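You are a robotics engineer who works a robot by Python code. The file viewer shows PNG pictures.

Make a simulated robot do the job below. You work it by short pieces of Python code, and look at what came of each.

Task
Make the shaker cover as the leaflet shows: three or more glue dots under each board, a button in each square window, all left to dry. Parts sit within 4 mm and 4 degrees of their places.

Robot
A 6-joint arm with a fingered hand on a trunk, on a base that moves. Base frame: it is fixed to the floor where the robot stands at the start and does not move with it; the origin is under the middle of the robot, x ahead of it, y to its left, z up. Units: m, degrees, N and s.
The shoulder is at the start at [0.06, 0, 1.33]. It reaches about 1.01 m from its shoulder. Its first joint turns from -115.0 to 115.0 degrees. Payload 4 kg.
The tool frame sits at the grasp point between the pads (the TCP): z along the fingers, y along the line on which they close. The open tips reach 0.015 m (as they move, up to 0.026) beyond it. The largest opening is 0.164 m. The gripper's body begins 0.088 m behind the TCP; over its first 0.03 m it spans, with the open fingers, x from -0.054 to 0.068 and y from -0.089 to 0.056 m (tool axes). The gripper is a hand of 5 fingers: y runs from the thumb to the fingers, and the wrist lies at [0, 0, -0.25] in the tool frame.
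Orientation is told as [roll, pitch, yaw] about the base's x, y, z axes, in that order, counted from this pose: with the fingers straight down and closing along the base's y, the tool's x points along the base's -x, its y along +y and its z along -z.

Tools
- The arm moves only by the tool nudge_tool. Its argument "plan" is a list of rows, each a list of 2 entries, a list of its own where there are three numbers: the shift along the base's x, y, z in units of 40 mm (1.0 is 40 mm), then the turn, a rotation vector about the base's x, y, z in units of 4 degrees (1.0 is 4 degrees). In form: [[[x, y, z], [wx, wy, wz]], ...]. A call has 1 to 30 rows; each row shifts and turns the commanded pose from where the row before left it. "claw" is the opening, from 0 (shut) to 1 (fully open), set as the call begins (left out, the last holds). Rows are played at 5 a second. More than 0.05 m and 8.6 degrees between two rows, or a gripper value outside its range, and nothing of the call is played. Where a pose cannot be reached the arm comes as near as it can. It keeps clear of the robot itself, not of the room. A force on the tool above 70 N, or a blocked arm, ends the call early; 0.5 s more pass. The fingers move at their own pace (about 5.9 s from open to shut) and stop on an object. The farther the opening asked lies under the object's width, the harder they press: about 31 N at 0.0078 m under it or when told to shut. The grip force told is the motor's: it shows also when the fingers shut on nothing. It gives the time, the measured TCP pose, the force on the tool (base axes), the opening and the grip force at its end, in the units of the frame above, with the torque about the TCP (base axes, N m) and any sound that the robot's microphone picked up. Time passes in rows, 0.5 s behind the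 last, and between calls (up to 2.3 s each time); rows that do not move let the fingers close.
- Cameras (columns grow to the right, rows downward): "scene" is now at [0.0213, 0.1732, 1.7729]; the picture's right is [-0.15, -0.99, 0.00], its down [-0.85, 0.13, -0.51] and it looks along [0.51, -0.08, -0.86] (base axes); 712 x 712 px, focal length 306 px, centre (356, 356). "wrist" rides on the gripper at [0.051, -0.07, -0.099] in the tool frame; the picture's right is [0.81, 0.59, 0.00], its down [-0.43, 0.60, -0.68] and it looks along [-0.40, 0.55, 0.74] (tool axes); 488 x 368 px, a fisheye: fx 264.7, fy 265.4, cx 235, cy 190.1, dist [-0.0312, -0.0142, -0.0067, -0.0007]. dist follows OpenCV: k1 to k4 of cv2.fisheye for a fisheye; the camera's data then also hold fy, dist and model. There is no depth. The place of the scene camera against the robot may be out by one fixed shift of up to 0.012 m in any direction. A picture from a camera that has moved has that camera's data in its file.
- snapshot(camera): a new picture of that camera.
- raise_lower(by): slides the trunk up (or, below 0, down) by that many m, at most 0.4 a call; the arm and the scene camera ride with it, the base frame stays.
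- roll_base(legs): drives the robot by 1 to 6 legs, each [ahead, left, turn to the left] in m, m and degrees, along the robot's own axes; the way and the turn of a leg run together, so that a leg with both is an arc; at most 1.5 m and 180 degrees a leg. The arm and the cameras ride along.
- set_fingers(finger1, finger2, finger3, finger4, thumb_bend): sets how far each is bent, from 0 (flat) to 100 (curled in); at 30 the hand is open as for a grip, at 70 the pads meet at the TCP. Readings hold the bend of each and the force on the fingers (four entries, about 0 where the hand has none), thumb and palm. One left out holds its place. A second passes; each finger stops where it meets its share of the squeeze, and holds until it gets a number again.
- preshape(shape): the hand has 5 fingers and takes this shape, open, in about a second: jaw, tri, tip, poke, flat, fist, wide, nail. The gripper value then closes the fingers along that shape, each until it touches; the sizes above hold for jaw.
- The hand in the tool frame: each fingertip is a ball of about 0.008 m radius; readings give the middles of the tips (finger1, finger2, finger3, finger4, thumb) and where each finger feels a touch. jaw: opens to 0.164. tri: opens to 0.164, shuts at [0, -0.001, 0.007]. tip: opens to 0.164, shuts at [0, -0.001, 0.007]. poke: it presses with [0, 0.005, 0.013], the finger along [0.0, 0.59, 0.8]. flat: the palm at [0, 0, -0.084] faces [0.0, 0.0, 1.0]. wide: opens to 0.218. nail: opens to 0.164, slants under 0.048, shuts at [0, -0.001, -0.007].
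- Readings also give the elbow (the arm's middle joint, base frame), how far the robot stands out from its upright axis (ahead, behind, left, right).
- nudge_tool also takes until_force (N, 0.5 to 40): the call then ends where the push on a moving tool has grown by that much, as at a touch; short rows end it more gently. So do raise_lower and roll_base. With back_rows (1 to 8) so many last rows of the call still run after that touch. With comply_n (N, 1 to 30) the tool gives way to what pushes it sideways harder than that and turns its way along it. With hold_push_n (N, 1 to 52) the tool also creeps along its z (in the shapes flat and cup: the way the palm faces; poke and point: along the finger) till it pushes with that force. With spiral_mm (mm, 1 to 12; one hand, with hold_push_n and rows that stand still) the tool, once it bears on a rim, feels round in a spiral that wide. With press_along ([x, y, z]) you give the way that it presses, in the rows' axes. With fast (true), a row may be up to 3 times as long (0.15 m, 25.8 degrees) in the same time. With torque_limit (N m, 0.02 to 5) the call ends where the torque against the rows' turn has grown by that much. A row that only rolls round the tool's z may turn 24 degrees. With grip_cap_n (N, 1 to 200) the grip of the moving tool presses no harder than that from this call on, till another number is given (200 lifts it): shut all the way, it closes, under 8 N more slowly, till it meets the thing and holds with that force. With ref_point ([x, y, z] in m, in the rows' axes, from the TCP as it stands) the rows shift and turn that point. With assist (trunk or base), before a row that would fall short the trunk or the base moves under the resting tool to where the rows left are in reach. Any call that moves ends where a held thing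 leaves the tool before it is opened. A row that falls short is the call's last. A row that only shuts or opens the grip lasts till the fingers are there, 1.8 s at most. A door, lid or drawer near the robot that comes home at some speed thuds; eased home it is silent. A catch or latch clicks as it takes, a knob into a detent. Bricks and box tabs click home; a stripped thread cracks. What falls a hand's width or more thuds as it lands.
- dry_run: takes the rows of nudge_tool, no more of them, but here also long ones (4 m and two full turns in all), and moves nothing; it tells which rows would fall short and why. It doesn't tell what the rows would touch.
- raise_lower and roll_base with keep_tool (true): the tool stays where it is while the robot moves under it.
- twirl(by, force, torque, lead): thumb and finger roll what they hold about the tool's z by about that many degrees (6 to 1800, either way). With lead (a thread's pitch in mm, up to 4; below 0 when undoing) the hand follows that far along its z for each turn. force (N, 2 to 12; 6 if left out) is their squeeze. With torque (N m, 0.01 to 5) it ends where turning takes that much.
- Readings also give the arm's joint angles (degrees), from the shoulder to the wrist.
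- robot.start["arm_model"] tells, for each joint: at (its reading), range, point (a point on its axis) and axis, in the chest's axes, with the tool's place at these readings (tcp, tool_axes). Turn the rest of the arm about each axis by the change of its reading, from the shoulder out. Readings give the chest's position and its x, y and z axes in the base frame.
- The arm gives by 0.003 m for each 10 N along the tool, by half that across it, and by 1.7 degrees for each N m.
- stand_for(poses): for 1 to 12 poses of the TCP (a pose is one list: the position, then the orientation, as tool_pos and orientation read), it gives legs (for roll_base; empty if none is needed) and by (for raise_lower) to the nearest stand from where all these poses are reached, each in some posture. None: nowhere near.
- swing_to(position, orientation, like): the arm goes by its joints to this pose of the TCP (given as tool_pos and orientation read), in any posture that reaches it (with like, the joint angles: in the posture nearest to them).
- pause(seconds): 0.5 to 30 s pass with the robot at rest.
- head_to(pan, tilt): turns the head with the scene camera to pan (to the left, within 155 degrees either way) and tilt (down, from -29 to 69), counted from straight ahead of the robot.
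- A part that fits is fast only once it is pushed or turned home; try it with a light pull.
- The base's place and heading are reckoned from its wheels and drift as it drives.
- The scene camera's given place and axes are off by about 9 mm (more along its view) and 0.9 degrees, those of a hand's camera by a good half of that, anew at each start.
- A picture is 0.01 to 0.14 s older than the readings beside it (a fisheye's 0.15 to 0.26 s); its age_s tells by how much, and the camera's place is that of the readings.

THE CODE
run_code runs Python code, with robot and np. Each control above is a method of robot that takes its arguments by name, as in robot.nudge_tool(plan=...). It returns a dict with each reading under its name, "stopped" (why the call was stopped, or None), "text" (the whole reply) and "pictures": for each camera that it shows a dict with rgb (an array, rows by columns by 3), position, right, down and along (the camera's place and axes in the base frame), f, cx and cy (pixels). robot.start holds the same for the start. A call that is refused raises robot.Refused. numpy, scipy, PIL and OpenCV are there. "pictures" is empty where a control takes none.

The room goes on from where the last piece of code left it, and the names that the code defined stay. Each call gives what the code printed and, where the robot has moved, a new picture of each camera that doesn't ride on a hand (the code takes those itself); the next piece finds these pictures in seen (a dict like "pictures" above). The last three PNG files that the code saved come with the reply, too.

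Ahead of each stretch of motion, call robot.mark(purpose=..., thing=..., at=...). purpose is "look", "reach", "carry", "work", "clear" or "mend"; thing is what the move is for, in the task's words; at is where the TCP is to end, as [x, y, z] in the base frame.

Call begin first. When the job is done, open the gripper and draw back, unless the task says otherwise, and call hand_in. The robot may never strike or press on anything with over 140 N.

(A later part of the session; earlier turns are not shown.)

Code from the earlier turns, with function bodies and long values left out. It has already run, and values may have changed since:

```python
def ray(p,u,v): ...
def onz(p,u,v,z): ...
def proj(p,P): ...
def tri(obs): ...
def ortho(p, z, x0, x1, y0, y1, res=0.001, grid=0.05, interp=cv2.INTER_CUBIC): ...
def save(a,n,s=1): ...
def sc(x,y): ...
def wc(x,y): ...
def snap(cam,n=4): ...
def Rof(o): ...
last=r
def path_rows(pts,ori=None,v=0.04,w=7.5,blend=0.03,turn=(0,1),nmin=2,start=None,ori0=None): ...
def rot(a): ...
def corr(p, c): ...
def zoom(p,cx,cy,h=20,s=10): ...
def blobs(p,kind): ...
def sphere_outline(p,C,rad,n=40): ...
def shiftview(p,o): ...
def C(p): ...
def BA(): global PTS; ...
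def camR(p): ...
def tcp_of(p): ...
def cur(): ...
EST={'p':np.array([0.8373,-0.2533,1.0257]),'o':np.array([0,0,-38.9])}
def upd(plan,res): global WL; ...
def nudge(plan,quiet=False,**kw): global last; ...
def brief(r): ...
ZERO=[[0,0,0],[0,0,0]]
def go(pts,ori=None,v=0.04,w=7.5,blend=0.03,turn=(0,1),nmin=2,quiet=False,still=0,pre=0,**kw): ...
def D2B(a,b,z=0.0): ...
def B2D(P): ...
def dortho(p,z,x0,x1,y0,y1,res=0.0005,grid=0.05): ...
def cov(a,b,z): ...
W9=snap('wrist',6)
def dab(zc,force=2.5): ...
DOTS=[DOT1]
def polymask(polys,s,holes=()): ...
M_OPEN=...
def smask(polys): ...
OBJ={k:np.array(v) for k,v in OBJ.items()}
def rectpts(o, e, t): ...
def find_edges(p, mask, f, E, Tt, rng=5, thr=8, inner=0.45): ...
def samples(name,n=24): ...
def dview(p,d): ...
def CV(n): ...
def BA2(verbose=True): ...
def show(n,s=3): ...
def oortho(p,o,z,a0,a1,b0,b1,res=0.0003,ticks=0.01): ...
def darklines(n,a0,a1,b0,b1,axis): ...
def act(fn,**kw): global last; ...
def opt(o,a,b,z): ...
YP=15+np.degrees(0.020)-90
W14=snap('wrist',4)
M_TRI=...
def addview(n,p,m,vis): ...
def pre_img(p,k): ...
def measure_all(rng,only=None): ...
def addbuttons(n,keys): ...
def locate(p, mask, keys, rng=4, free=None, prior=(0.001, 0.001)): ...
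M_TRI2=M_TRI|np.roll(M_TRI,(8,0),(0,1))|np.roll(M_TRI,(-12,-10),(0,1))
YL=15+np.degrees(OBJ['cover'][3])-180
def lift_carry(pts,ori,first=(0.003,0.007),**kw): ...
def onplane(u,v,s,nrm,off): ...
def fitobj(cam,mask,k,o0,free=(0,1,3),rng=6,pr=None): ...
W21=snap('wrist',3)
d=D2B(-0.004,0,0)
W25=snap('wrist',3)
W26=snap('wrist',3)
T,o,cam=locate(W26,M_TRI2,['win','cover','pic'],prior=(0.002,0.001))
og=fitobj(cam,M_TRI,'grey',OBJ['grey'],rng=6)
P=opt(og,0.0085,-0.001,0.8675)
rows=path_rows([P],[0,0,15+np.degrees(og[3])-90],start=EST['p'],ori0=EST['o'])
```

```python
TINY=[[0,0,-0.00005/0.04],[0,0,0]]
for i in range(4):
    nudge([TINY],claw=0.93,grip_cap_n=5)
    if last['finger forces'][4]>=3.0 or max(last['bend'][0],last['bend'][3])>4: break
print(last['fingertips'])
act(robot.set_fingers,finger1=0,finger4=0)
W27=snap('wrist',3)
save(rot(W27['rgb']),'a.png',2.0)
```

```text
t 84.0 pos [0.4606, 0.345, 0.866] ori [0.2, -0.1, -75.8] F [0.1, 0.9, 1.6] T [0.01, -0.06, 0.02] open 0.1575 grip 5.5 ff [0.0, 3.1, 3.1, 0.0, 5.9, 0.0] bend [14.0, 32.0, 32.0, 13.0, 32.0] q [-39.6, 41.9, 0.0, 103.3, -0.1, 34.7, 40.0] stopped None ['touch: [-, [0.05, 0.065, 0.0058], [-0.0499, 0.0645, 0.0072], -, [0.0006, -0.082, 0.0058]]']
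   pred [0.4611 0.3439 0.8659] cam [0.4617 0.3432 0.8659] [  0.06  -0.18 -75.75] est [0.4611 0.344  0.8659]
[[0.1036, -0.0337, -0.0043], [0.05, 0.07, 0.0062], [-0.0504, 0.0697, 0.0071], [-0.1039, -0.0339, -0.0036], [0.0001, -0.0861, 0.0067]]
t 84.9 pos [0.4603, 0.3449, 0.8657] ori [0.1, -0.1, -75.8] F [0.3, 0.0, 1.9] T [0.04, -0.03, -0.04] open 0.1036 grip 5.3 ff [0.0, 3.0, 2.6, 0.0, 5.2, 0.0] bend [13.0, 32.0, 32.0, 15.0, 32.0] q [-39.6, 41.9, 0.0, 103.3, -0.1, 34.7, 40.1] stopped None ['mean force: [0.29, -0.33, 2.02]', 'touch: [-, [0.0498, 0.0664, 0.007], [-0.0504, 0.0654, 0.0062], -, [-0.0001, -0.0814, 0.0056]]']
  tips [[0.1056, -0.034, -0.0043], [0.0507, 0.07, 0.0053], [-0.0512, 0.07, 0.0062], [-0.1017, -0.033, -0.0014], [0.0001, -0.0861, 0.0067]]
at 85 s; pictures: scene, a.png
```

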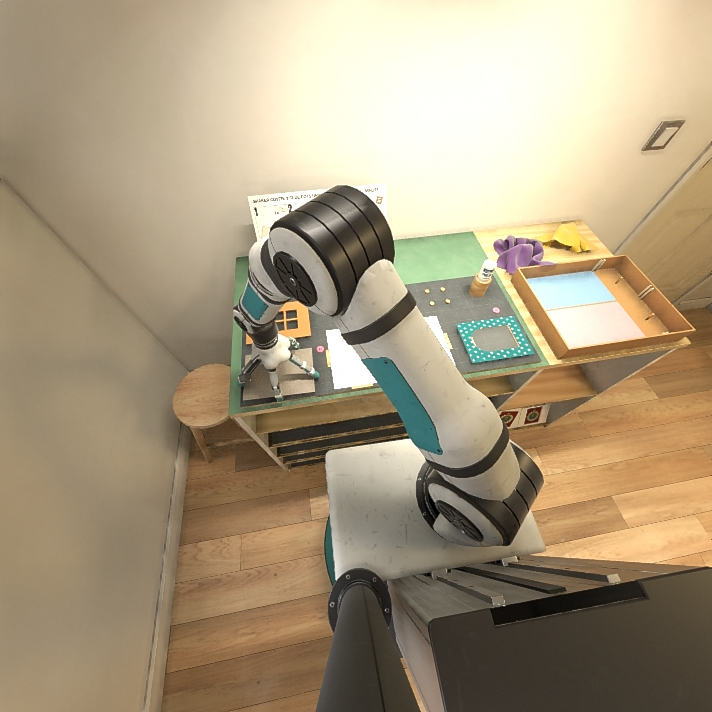

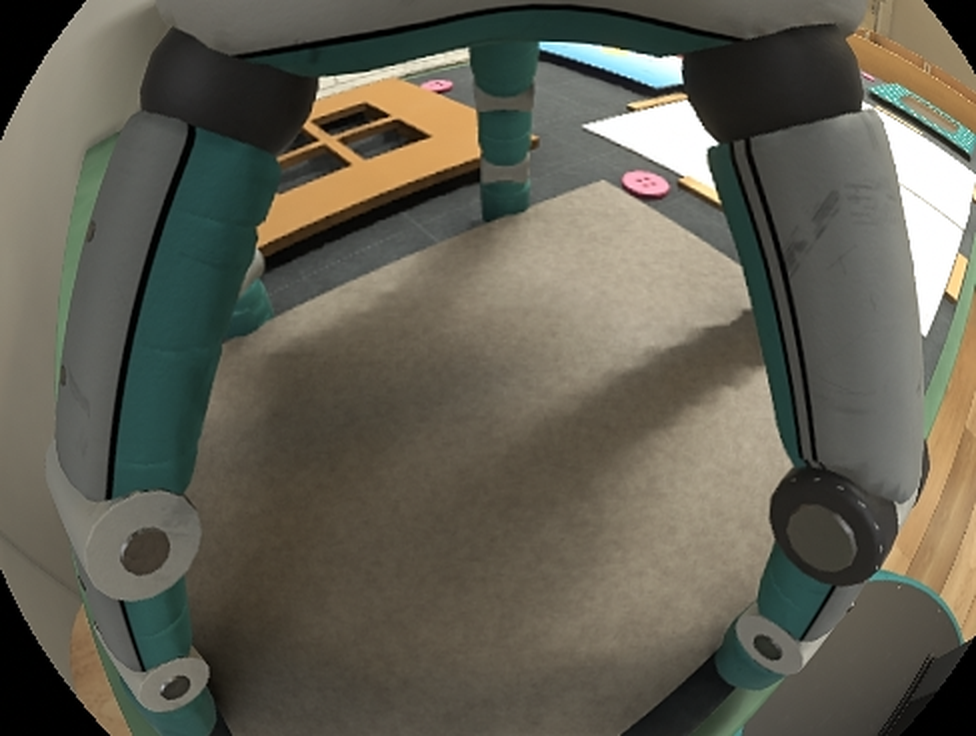

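```python
P=opt(OBJ['cover'],0,0.094,0.895)
robot.mark(purpose='carry',thing='grey board',at=[P[0],P[1],0.868])
nudge([[[0,0,d/0.04],[0,0,0]] for d in (0.0015,0.002,0.0025,0.003)]+[ZERO]*2)
print(last['fingertips'])
W28=snap('wrist',3)
save(np.hstack([rot(W27['rgb']),rot(W28['rgb'])]),'a.png',1.6)
```

```text
t 86.2 pos [0.4586, 0.3444, 0.875] ori [0.1, -0.1, -75.8] F [0.1, 1.0, 0.1] T [0.01, 0.0, 0.0] open 0.1043 grip 4.8 ff [0.1, 2.4, 2.1, 0.0, 4.7, 0.0] bend [12.0, 32.0, 32.0, 15.0, 32.0] q [-39.7, 40.7, 0.0, 103.7, -0.1, 35.5, 40.2] stopped None ['mean force: [0.27, -0.18, -0.24]', 'touch: [-, [0.05, 0.0639, 0.0048], [-0.0506, 0.0643, 0.0043], -, [-0.0003, -0.0814, 0.0042]]']
   pred [0.461  0.344  0.8748] cam [0.4613 0.3431 0.875 ] [  0.05  -0.08 -75.77] est [0.4607 0.3439 0.8749]
[[0.1058, -0.034, -0.006], [0.0505, 0.0696, 0.0067], [-0.0503, 0.0696, 0.0059], [-0.1035, -0.0332, -0.0028], [0.0001, -0.0861, 0.0067]]
at 86 s; pictures: scene, a.png
```

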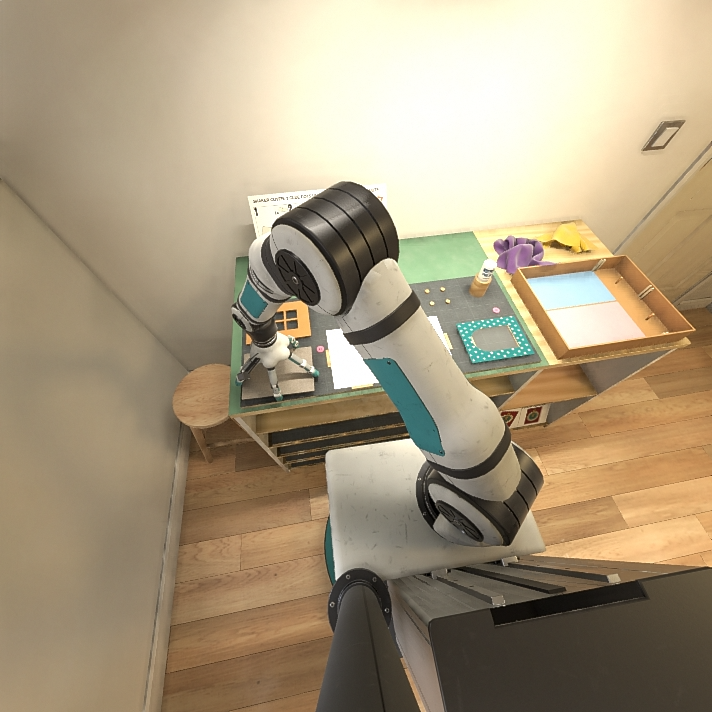

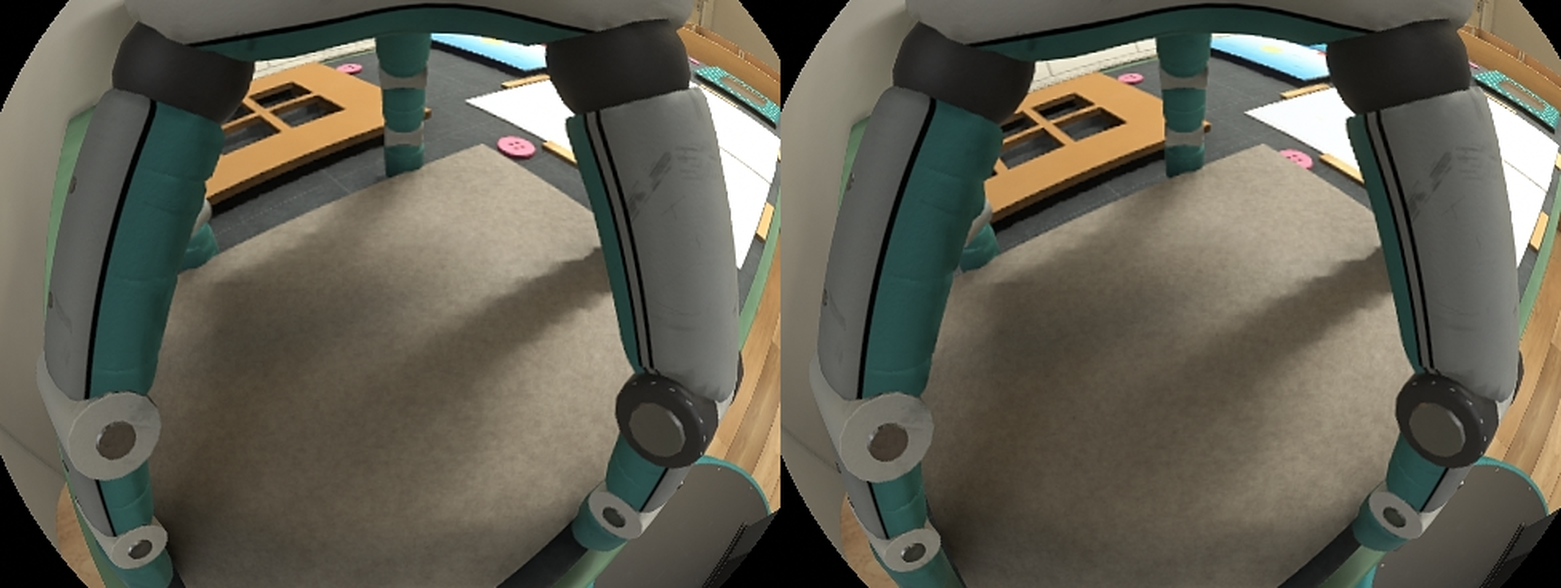

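```python
go([EST['p']+[0,0,0.025],P+[0,0,0.005],P-[0,0,0.01]],[0,0,YL],v=0.03,w=7,blend=0.02,turn=(0.05,0.93),still=3)
print(last['fingertips'])
W29=snap('wrist',4);S29=snap('scene',4)
save(rot(W29['rgb']),'a.png',2.6)
```

```text
t 90.3 pos [0.5462, 0.1228, 0.8838] ori [0.2, 0.2, -163.7] F [0.2, 1.5, -0.7] T [-0.01, -0.02, -0.02] open 0.1043 grip 4.7 ff [0.0, 2.3, 2.0, 0.0, 4.7, 0.0] bend [12.0, 32.0, 32.0, 15.0, 32.0] q [-13.2, 31.3, 0.0, 120.1, -0.2, 28.3, 101.8] stopped None ['mean force: [0.21, -0.22, -0.14]', 'touch: [-, [0.0497, 0.0641, 0.0042], [-0.0497, 0.0642, 0.0039], -, [0.0004, -0.0806, 0.0043]]']
   pred [0.5464 0.1239 0.885 ] cam [0.5451 0.122  0.8837] [   0.12    0.12 -163.82] est [0.5459 0.123  0.8843]
[[0.1058, -0.034, -0.006], [0.0505, 0.0696, 0.0067], [-0.0503, 0.0696, 0.0059], [-0.1035, -0.0332, -0.0028], [0.0001, -0.0861, 0.0067]]
at 90 s; pictures: scene, a.png
```

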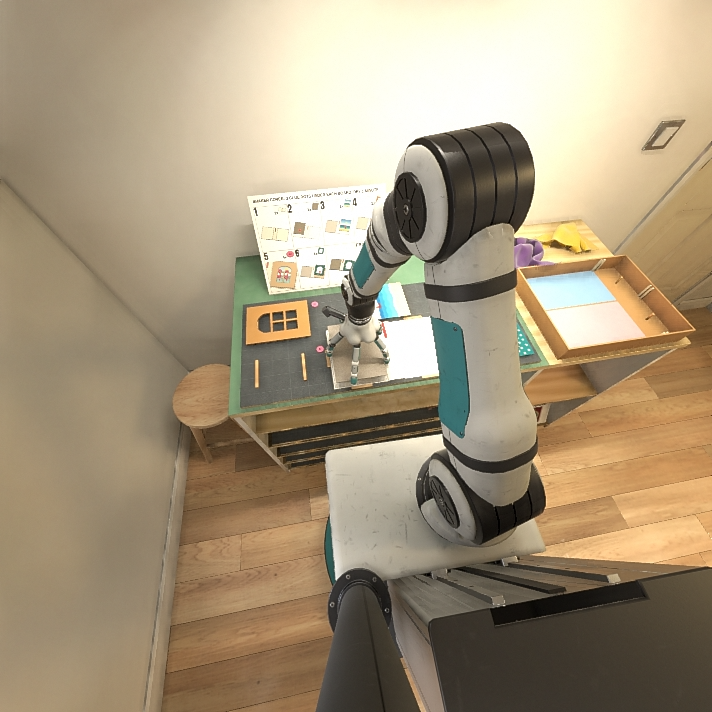

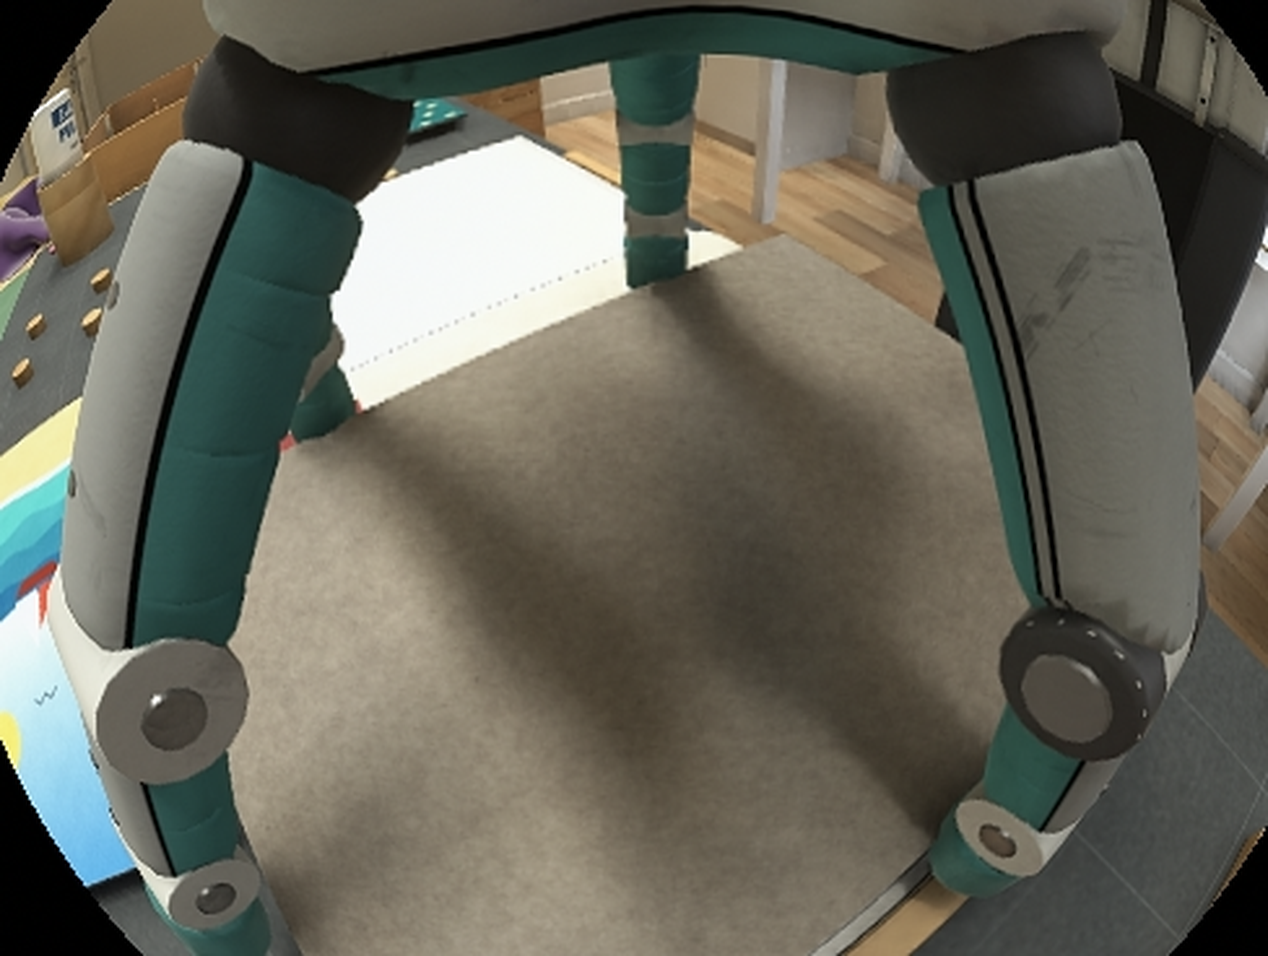

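```python
def stretch(im):
    a=im.astype(float); m=np.median(a,axis=(0,1)); return np.clip((a-m)*6+170,0,255).astype(np.uint8)
o=OBJ['cover']
rows=[]
for p in (W14,W21,W26,W28):
    T_,o_,cam=locate(p,M_TRI2,['win','cover','pic'],prior=(0.002,0.001))
    im=oortho(cam,o,o[2],-0.11,0.11,0.02,0.19,0.0005)
    rows.append(np.vstack([im,stretch(im)]))
save(np.hstack(rows),'a.png')
def tocov(P):
    d=B2D(P)[...,:2]-OBJ['cover'][:2];c,s=np.cos(OBJ['cover'][3]),np.sin(OBJ['cover'][3]);return np.stack([d[...,0]*c+d[...,1]*s,-d[...,0]*s+d[...,1]*c],-1)
print(tocov(np.array(DOTS)))
T,o,cam=locate(W29,M_TRI,['cover','pic'],prior=(0.001,0.001))
g0=np.r_[B2D(opt(OBJ['cover'],0,0.1025,T[2]-0.0035)),OBJ['cover'][3]-np.pi/2,0.145,0.195]
g=fitobj(cam,M_TRI,'grey',g0,free=(0,1,2,3),pr=[.02,.02,.0005,.02])
```

```text
locate {'win': 49, 'cover': 37, 'pic': 42} rms 0.22 [-0.7  1.  -0.6 -0.3 -0.3  0.7] tcp [0.476  0.3439 0.9289] [ -0.09  -0.09 -74.02]
locate {'win': 18, 'cover': 31, 'pic': 0} rms 0.24 [ 2.7  0.1 -0.7  0.2 -0.1  0.2] tcp [0.4664 0.3394 0.8697] [ -0.03  -0.01 -74.07]
locate {'win': 15, 'cover': 34, 'pic': 0} rms 0.16 [ 1.  -0.2 -0.4  0.4 -0.  -0. ] tcp [0.463  0.339  0.8686] [ -0.19   0.1  -74.63]
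locate {'win': 21, 'cover': 37, 'pic': 5} rms 0.16 [-0.6 -0.2  0.3  0.1 -0.  -0. ] tcp [0.4607 0.3429 0.8753] [  0.05  -0.07 -75.78]
[[ 0.0583  0.0568]
 [ 0.0654  0.1367]
 [-0.0655  0.137 ]
 [-0.0573  0.0549]]
locate {'cover': 20, 'pic': 7} rms 0.40 [ 0.8 -0.2  0.2 -0.1 -0.2  0.2] tcp [0.546  0.1218 0.8839] [   0.12    0.13 -163.81]
fit grey [21  4  2 15] rms 0.40 [ 0.5598 -0.0152  0.8805 -1.5474  0.145   0.195 ] d [ 0.2 -1.9  0.   4.1  0.   0. ]
at 90 s; pictures: a.png
```

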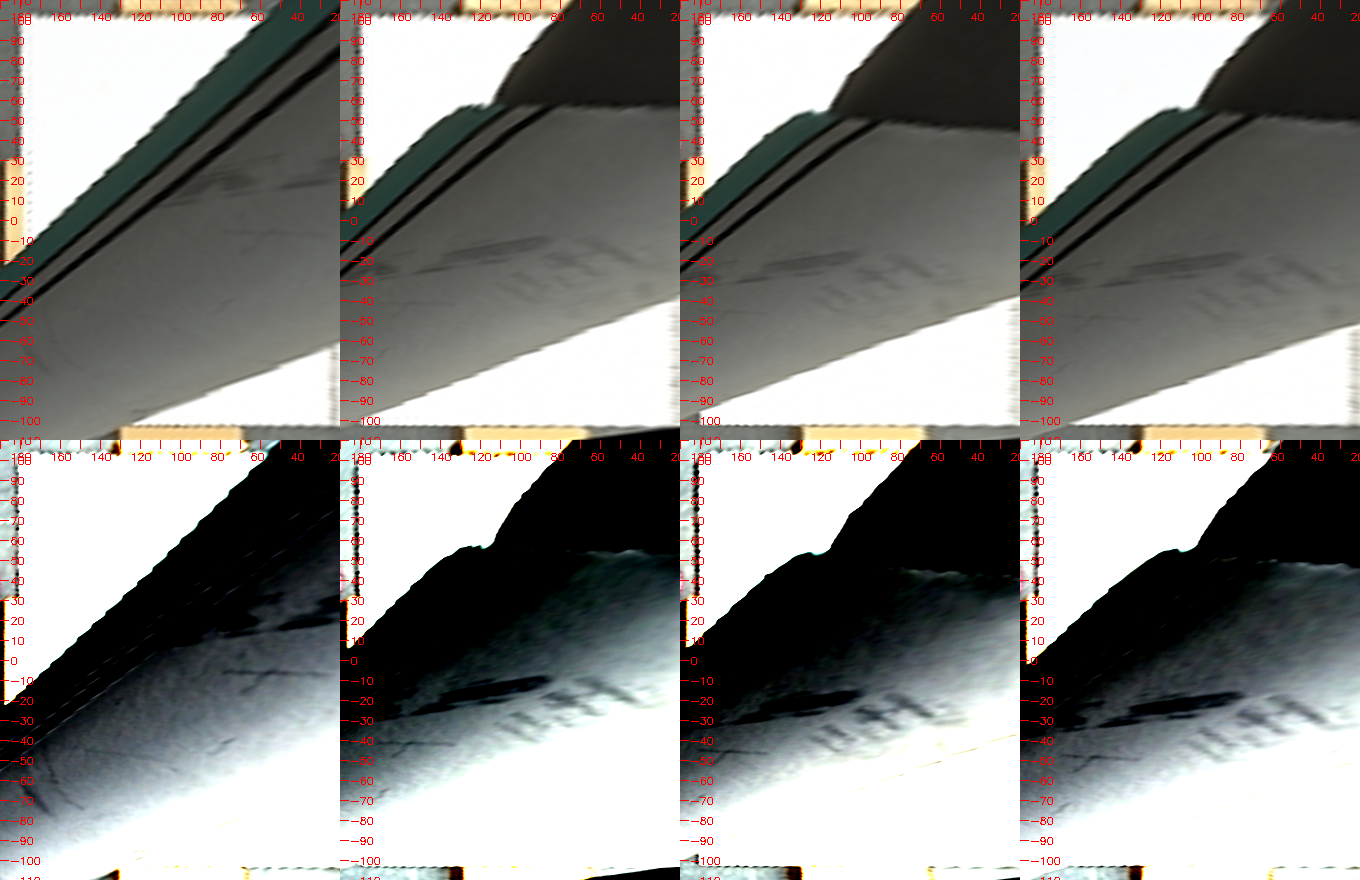

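```python
EST['p']=T; HOV=T.copy()
Pl=T+D2B(0.01,0.085,0.002)
robot.mark(purpose='look',thing='glue dots for the grey board',at=Pl.tolist())
go([Pl],v=0.035,still=2)
W30=snap('wrist',8)
T,o,cam=locate(W30,M_TRI,['cover','pic'],prior=(0.002,0.001))
save(rot(W30['rgb']),'a.png',2.4)
zs=[rot(zoom(W30,*proj(cam,[d[0],d[1],0.855]),20,10)) for d in (DOTS[0],DOTS[3])]+[rot(zoom(W9,141.7,98,20,10))]
save(np.vstack([np.hstack(zs),np.hstack([stretch(z) for z in zs])]),'b.png')
```

```text
t 91.5 pos [0.5322, 0.2095, 0.8891] ori [0.3, 0.2, -163.7] F [-0.3, -0.4, -0.3] T [0.03, 0.03, -0.04] open 0.1043 grip 4.7 ff [0.1, 2.5, 2.1, 0.0, 4.7, 0.1] bend [12.0, 32.0, 32.0, 15.0, 32.0] q [-22.9, 34.3, 0.0, 113.4, -0.4, 32.1, 111.7] stopped None ['mean force: [-0.15, 0.39, -0.3]', 'touch: [-, [0.05, 0.0638, 0.0037], [-0.0504, 0.0644, 0.0042], -, [-0.0002, -0.0803, 0.0029]]']
   pred [0.5337 0.2065 0.8859] cam [0.5332 0.2068 0.8887] [   0.18    0.16 -163.77] est [0.5333 0.2071 0.887 ]
locate {'cover': 16, 'pic': 16} rms 0.21 [ 1.9  0.6 -0.9 -0.  -0.1  0.1] tcp [0.5351 0.2073 0.8878] [   0.19    0.17 -163.76]
at 92 s; pictures: scene, a.png, b.png
```

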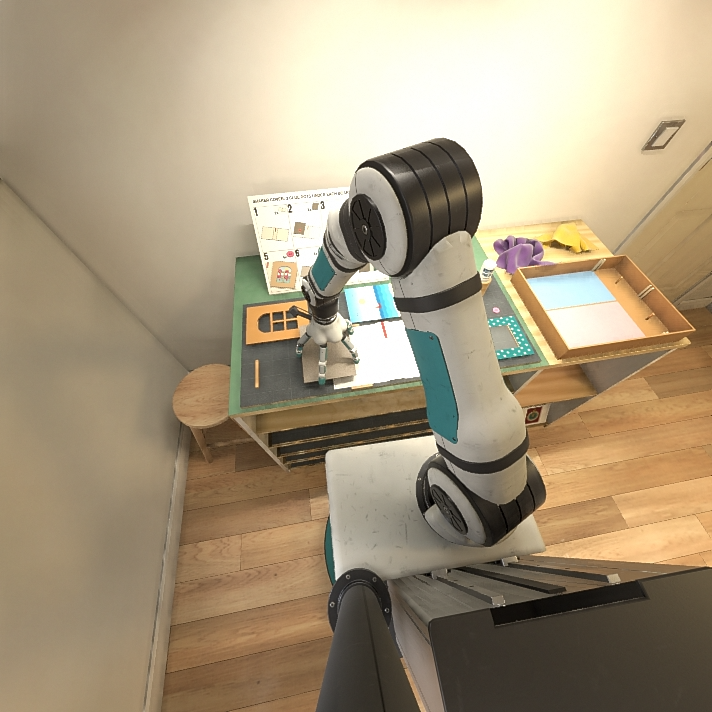

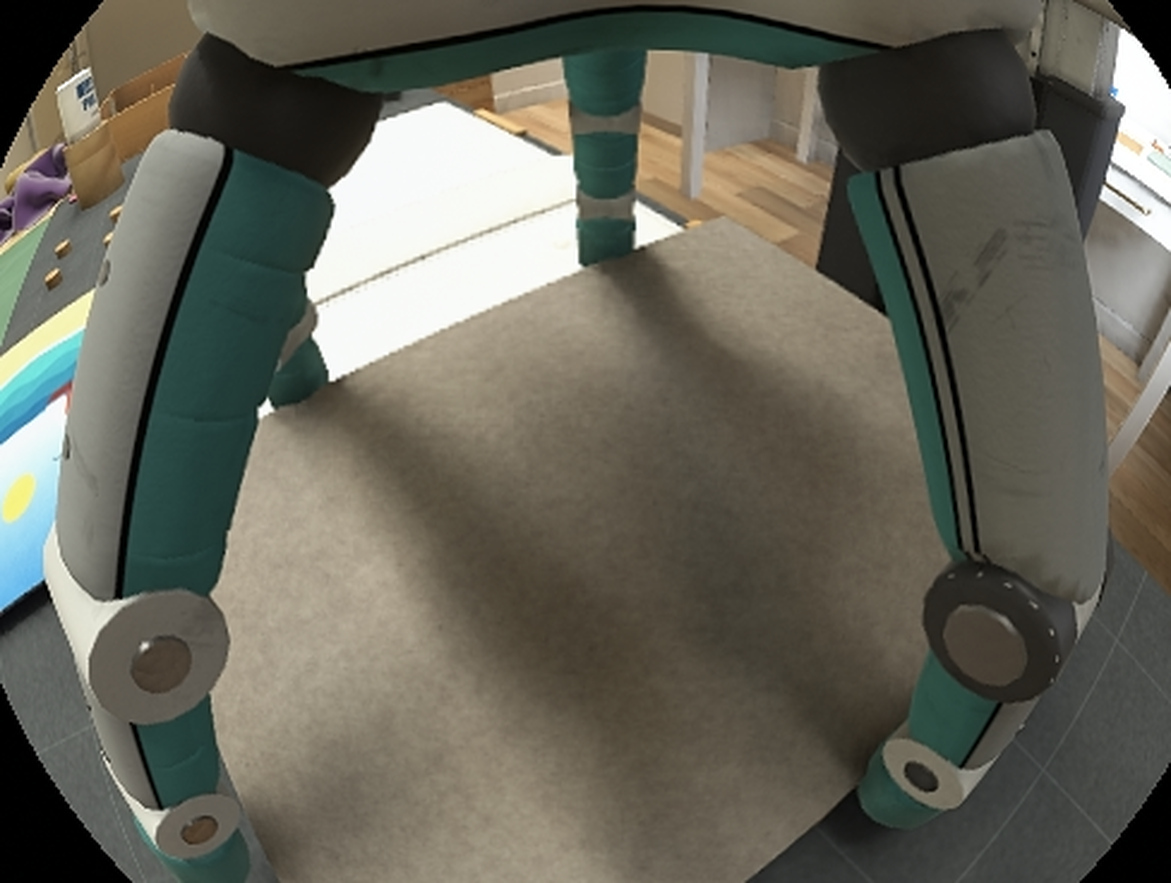

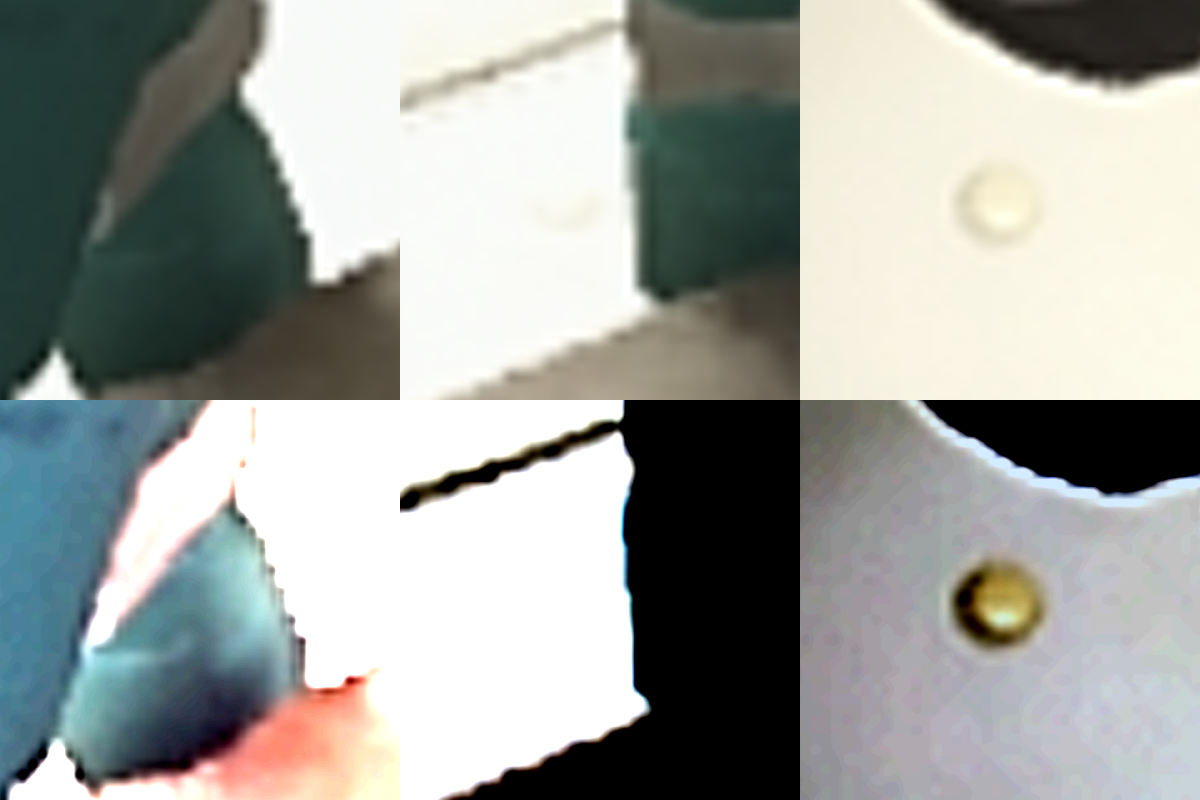

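```python
EST['p']=T
go([T+D2B(0.026,-0.006,0.0)],v=0.035,still=2)
W31=snap('wrist',10)
T,o,cam=locate(W31,M_TRI,['cover','pic'],prior=(0.002,0.001))
def stretch(im):
    a=im.astype(float); h=a.shape[0]//2; m=np.median(a[h-70:h+70,h-70:h+70],axis=(0,1)); return np.clip((a-m)*8+170,0,255).astype(np.uint8)
zs=[rot(zoom(W31,*proj(cam,[DOTS[0][0],DOTS[0][1],0.855]),20,10))]+zs[1:]
save(np.vstack([np.hstack(zs),np.hstack([stretch(z) for z in zs])]),'b.png')
```

```text
t 92.4 pos [0.5593, 0.2095, 0.8859] ori [0.2, 0.2, -163.7] F [-0.3, -0.1, -0.3] T [-0.01, 0.0, 0.02] open 0.1038 grip 5.0 ff [0.0, 2.5, 2.0, 0.0, 4.6, 0.0] bend [12.0, 32.0, 32.0, 15.0, 32.0] q [-21.1, 36.5, 0.0, 109.3, -0.2, 34.0, 109.7] stopped None ['mean force: [0.27, -0.16, 0.16]', 'touch: [-, [0.0503, 0.0642, 0.0036], [-0.05, 0.0637, 0.0041], -, [-0.0006, -0.0814, 0.0046]]']
   pred [0.5618 0.2083 0.8878] cam [0.5598 0.2085 0.8871] [   0.2     0.13 -163.78] est [0.561  0.2085 0.8874]
locate {'cover': 17, 'pic': 15} rms 0.21 [ 1.4 -1.  -1.   0.2 -0.   0.1] tcp [0.5612 0.2075 0.8861] [   0.19    0.14 -163.78]
at 92 s; pictures: scene, b.png
```

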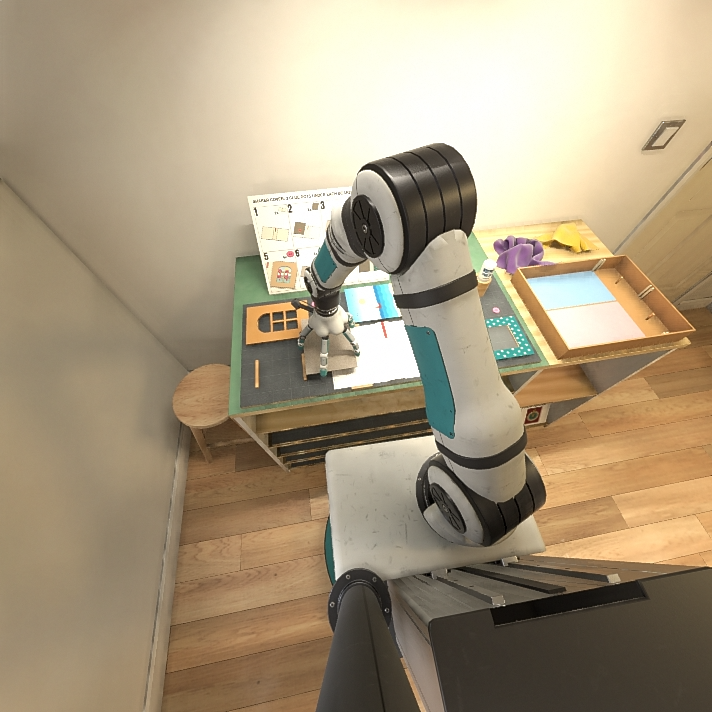

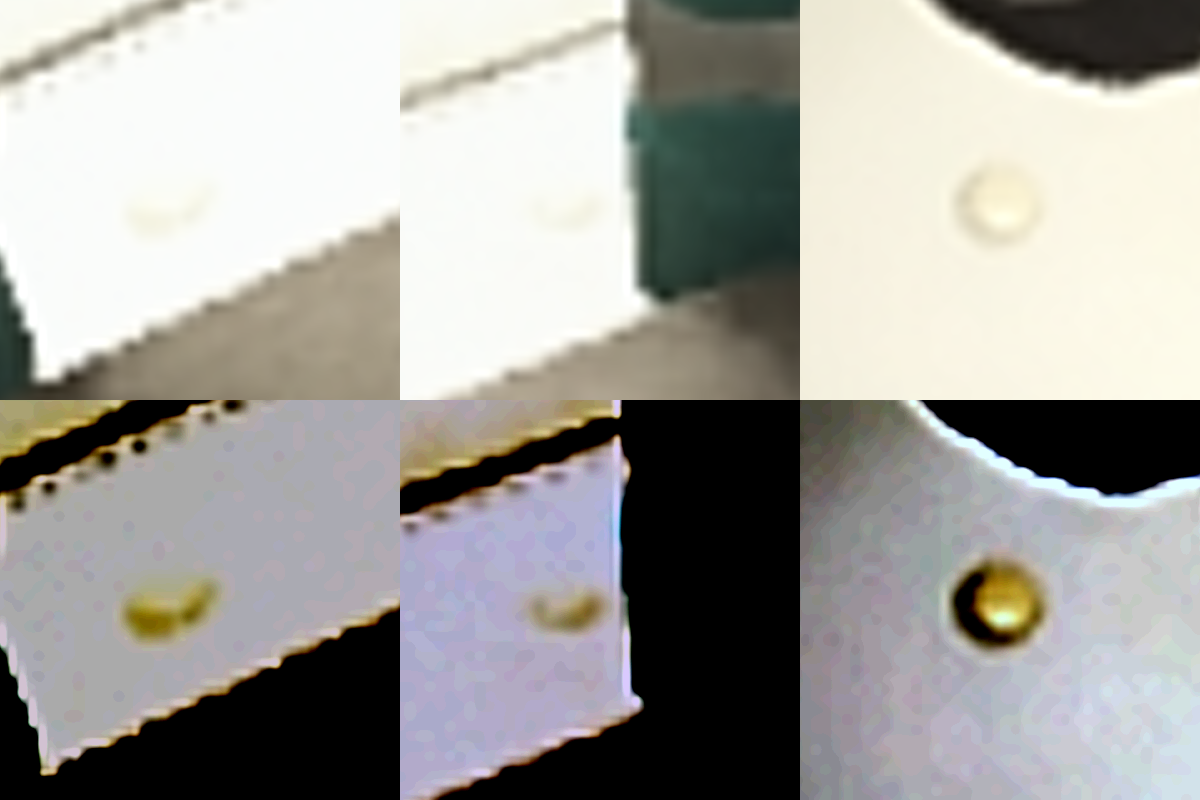

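```python
EST['p']=T
def inhand(p,k,keys,ztop,tgt,mask=None):
    mask=M_TRI if mask is None else mask
    T,o,cam=locate(p,mask,keys,prior=(0.001,0.001))
    Rt=Rof(o)
    g0=np.r_[B2D(T+Rt@[0,-0.0085,ztop]),np.radians(o[2]-15+90),0.145,0.195]
    g=fitobj(cam,mask,k,g0,free=(0,1,2,3),pr=[.02,.02,.0004,.03])
    err=tocov(D2B(g[0],g[1]))-tgt; ey=np.degrees(g[3]+np.pi/2-OBJ['cover'][3])
    print('board off its place by (mm)',np.round(err*1000,1),'deg %.2f'%ey,'in tool',Rt.T@(D2B(*g[:3])-T))
    return T,o,err,ey
P=opt(OBJ['cover'],-0.0009,0.094,0.872)
robot.mark(purpose='carry',thing='grey board',at=[P[0],P[1],0.868])
go([P+[0,0,0.013],P],[0,0,-164.05],v=0.025,blend=0.01,still=3)
W32=snap('wrist',4)
T,o,err,ey=inhand(W32,'grey',['cover','pic'],0.0035,[0,0.1025])
save(rot(W32['rgb']),'a.png',2.4)
```

```text
t 94.3 pos [0.5437, 0.1249, 0.874] ori [0.1, 0.3, -164.3] F [-0.6, 0.4, -0.4] T [0.02, 0.01, -0.01] open 0.1038 grip 4.9 ff [0.1, 2.5, 2.0, 0.0, 4.6, 0.0] bend [12.0, 32.0, 32.0, 15.0, 32.0] q [-13.5, 32.8, 0.0, 120.1, -0.2, 26.9, 102.5] stopped None ['mean force: [0.59, 0.12, -0.49]', 'touch: [-, [0.0491, 0.0641, 0.0031], [-0.0504, 0.063, 0.0042], -, [-0.0008, -0.0807, 0.0039]]']
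   pred [0.5455 0.1236 0.872 ] cam [0.5442 0.1235 0.8739] [   0.1     0.2  -164.27] est [0.545  0.1238 0.8727]
locate {'cover': 18, 'pic': 8} rms 0.30 [ 0.8  0.2 -0.9  0.2  0.   0.3] tcp [0.545  0.1238 0.873 ] [   0.09    0.2  -164.25]
fit grey [21  3  4 15] rms 0.26 [ 0.5594 -0.0134  0.8693 -1.5591  0.145   0.195 ] d [ 1.  -0.3 -0.2 -1.3  0.   0. ]
board off its place by (mm) [-0.2 -0.1] deg -0.44 in tool [ 0.001  -0.0081  0.0037]
at 94 s; pictures: scene, a.png
```

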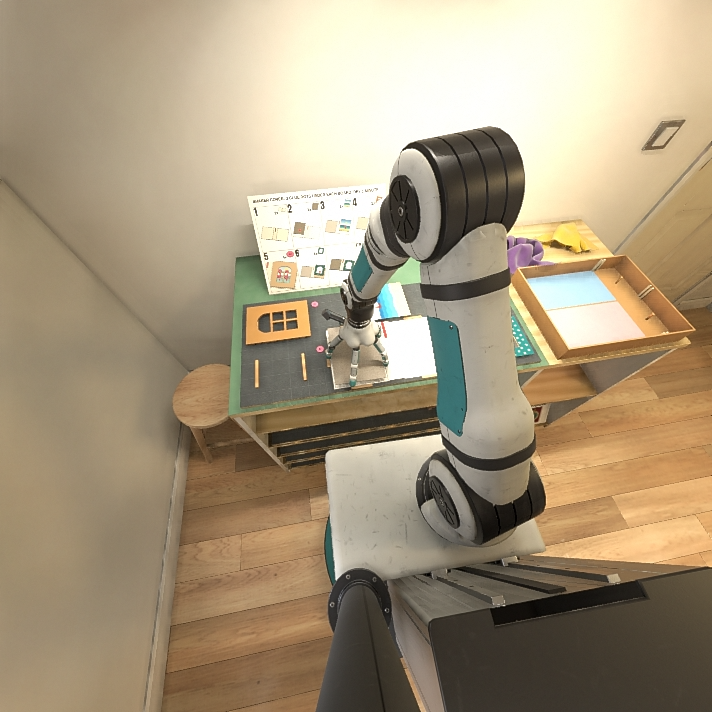

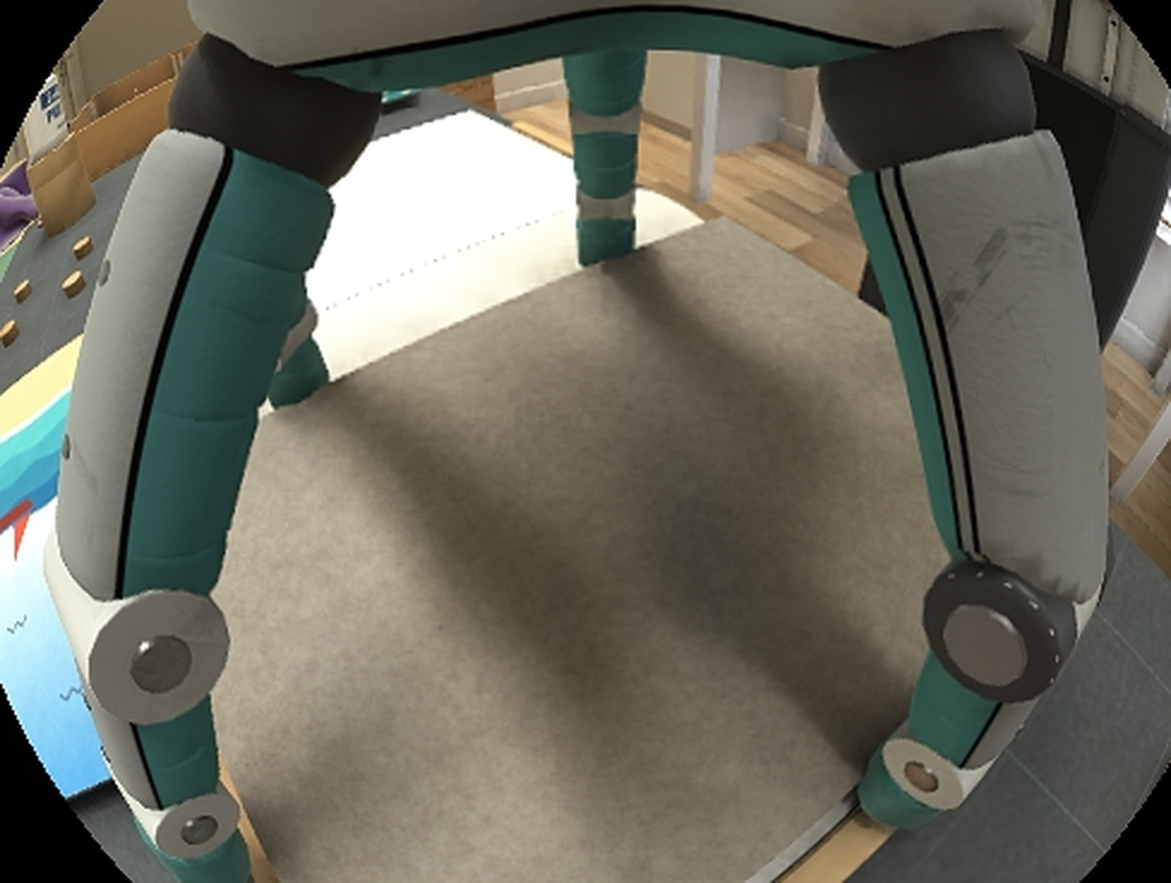

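```python
EST['p']=T
nudge([[[0,0,-0.0013/0.04],[0,0,0.03]]]*3+[ZERO]*3,until_force=1.5)
W33=snap('wrist',3)
T,o,err,ey=inhand(W33,'grey',['cover','pic'],0.0035,[0,0.1025])
EST['p']=T
if np.linalg.norm(err)<0.0013:
    robot.mark(purpose='clear',thing='grey board',at=[T[0],T[1],0.93])
    act(robot.preshape,shape='tri')
    W34=snap('wrist',3)
    T,o,err,ey=inhand(W34,'grey',['cover','pic'],T[2]-0.8568,[0,0.1025])
    save(rot(W34['rgb']),'a.png',2.4)
```

```text
t 95.3 pos [0.5444, 0.1261, 0.8723] ori [0.1, 0.3, -164.3] F [-0.7, 0.2, 0.1] T [-0.07, -0.02, 0.01] open 0.1038 grip 4.6 ff [0.0, 2.5, 2.5, 0.1, 4.5, 0.0] bend [12.0, 32.0, 32.0, 15.0, 32.0] q [-13.5, 32.9, 0.0, 120.0, -0.3, 26.8, 102.7] stopped stopped in row 3: the force on the tool changed by as much as was asked; the commanded pose now lies on the row's line, as far along as the tool got ['touch: [-, [0.0497, 0.0637, 0.0045], [-0.0505, 0.0662, 0.0055], -, [-0.0006, -0.0811, 0.0046]]', "stopped in row 3: the force on the tool changed by as much as was asked; the commanded pose now lies on the row's line, as far along as the tool got"]
   pred [0.545  0.1238 0.8691] cam [0.5449 0.1243 0.8717] [   0.16    0.16 -164.25] est [0.5446 0.1252 0.872 ]
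locate {'cover': 18, 'pic': 8} rms 0.18 [ 0.4 -0.1  0.4 -0.2  0.   0.2] tcp [0.5453 0.1241 0.872 ] [   0.17    0.15 -164.24]
fit grey [21  3  4 15] rms 0.24 [ 0.5598 -0.0132  0.8684 -1.558   0.145   0.195 ] d [ 1.  -0.4 -0.1 -0.4  0.   0. ]
board off its place by (mm) [0.1 0.1] deg -0.37 in tool [ 0.001  -0.0081  0.0036]
t 96.2 pos [0.5444, 0.1261, 0.8723] ori [0.1, 0.3, -164.3] F [0.6, 1.0, 0.2] T [-0.03, -0.01, 0.0] open 0.1609 grip 0.0 ff [0.0, 0.0, 0.0, 0.0, 0.0, 0.0] bend [12.0, 31.0, 30.0, 14.0, 31.0] q [-13.5, 32.9, 0.0, 120.0, -0.2, 26.8, 102.6] stopped None []
  tips [[0.1058, -0.034, -0.006], [0.0521, 0.0726, 0.0056], [-0.0518, 0.0731, 0.0061], [-0.1036, -0.0337, -0.0029], [0.0005, -0.0906, 0.0063]]
locate {'cover': 22, 'pic': 8} rms 0.19 [ 0.6 -0.1  0.3 -0.3  0.   0.2] tcp [0.5454 0.1241 0.872 ] [   0.12    0.18 -164.24]
fit grey [27  6 11 18] rms 0.44 [ 0.5599 -0.0129  0.8559 -1.5593  0.145   0.195 ] d [ 1.  -0.1 -0.8 -1.7  0.   0. ]
board off its place by (mm) [0.2 0.3] deg -0.45 in tool [ 0.001  -0.0084  0.0161]
at 96 s; pictures: scene, a.png
```

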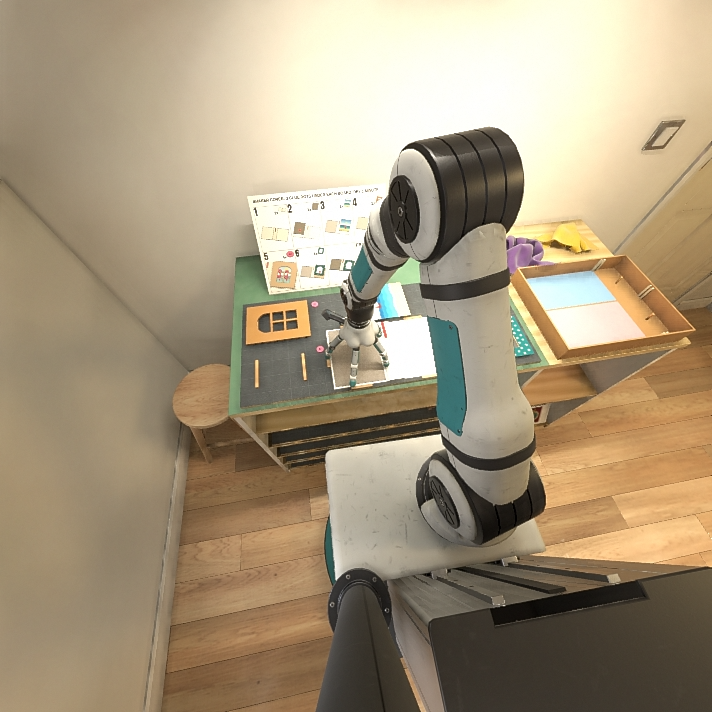

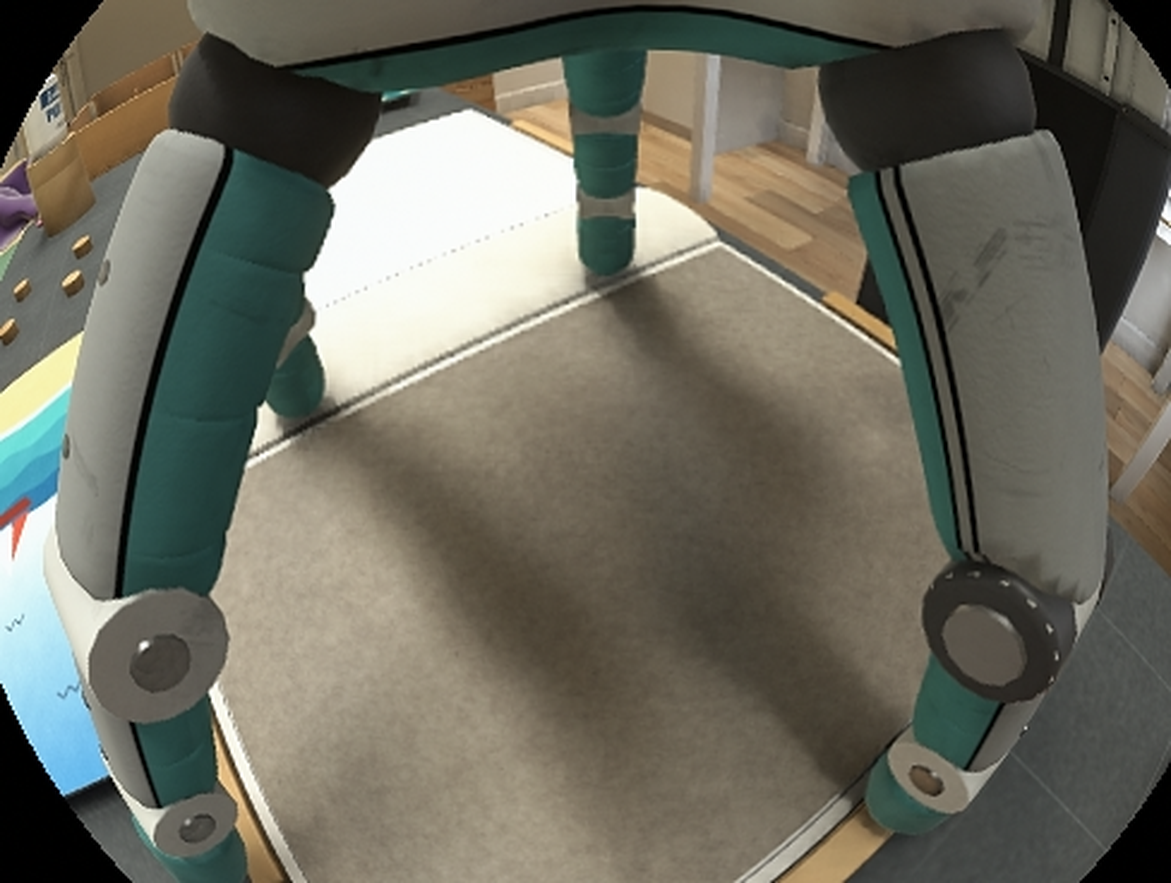

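```python
T_GREY=last['clock']
OBJ['grey']=np.array([0.5599,-0.0129,0.8562,-1.5593,0.145,0.195])
def circpts(o,E,T):
    t=np.asarray(T)*np.pi; return np.stack([o[0]+o[3]*np.cos(t),o[1]+o[3]*np.sin(t),np.full_like(t,o[2])],-1)
# holder rim from two views
def un(u,v,s): return 487-(u+0.5)/s+0.5,367-(v+0.5)/s+0.5
print(tri([(CV('W12'),*un(503,533,2)),(CV('W6'),*un(984,515,2.4))]))
EST['p']=T
go([T+[0,0,0.035],T+D2B(0.02,-0.04,0.07)],[0,0,-150],turn=(0.3,1),blend=0.02,quiet=True)
robot.mark(purpose='reach',thing='glue bottle',at=[0.842,-0.2525,0.957])
act(robot.preshape,shape='jaw')
W35=snap('wrist',3)
T,o,cam=locate(W35,M_OPEN|M_TRI,['cover','pic']); fitobj(cam,M_OPEN|M_TRI,'grey',OBJ['grey'],rng=3)
go([[0.76,-0.16,1.035],[0.842,-0.2525,1.025]],[0,0,YP],claw=0.38,turn=(0,0.85),still=3)
W36=snap('wrist',3)
save(rot(W35['rgb']),'a.png',2);save(rot(W36['rgb']),'b.png',2)
print(blobs(W36,'pink'))
```

```text
(array([ 0.8447, -0.2516,  0.9147]), [array([-0., -0.]), array([0., 0.])])
t 98.5 pos [0.5742, 0.0918, 0.9411] ori [-0.1, -0.1, -150.1] F [0.7, 0.2, -0.4] T [0.0, 0.04, -0.04] open 0.1633 grip 0.1 ff [0.1, 0.1, 0.0, 0.1, 0.0, 0.1] bend [29.0, 30.0, 30.0, 29.0, 26.0] q [-7.9, 25.0, 0.0, 118.3, 0.2, 36.7, 82.5] stopped None []
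  tips [[0.0869, -0.0275, 0.0061], [0.0517, 0.0728, 0.0064], [-0.0521, 0.0726, 0.0064], [-0.0871, -0.0272, 0.006], [0.0005, -0.0906, 0.0063]]
locate {'cover': 44, 'pic': 8} rms 0.27 [ 1.1  0.5  0.7  0.1 -0.1  0.1] tcp [0.5754 0.0912 0.9419] [   0.01   -0.1  -150.08]
fit grey [40 10 23 13] rms 0.36 [ 0.5594 -0.013   0.8562 -1.5557  0.145   0.195 ] d [-0.5 -0.1  0.   3.6  0.   0. ]
t 102.7 pos [0.8406, -0.2534, 1.0245] ori [-0.1, -0.2, -73.8] F [-0.8, -0.4, -0.3] T [0.05, -0.01, -0.02] open 0.063 grip 0.0 ff [0.0, 0.0, 0.0, 0.0, 0.1, 0.1] bend [55.0, 55.0, 55.0, 55.0, 54.0] q [28.4, 54.9, 0.0, 52.7, -0.1, 72.4, -29.9] stopped None ['mean force: [-0.08, 0.07, -0.09]']
   pred [ 0.842  -0.2525  1.025 ] cam [ 0.8412 -0.2547  1.0238] [ -0.11  -0.03 -73.78] est [ 0.8413 -0.2534  1.0245]
[([156.6, 28.1], 10), ([160.86, 28.0], 7), ([151.5, 30.12], 8), ([156.33, 32.56], 9), ([161.0, 32.0], 8)]
at 103 s; pictures: scene, a.png, b.png
```

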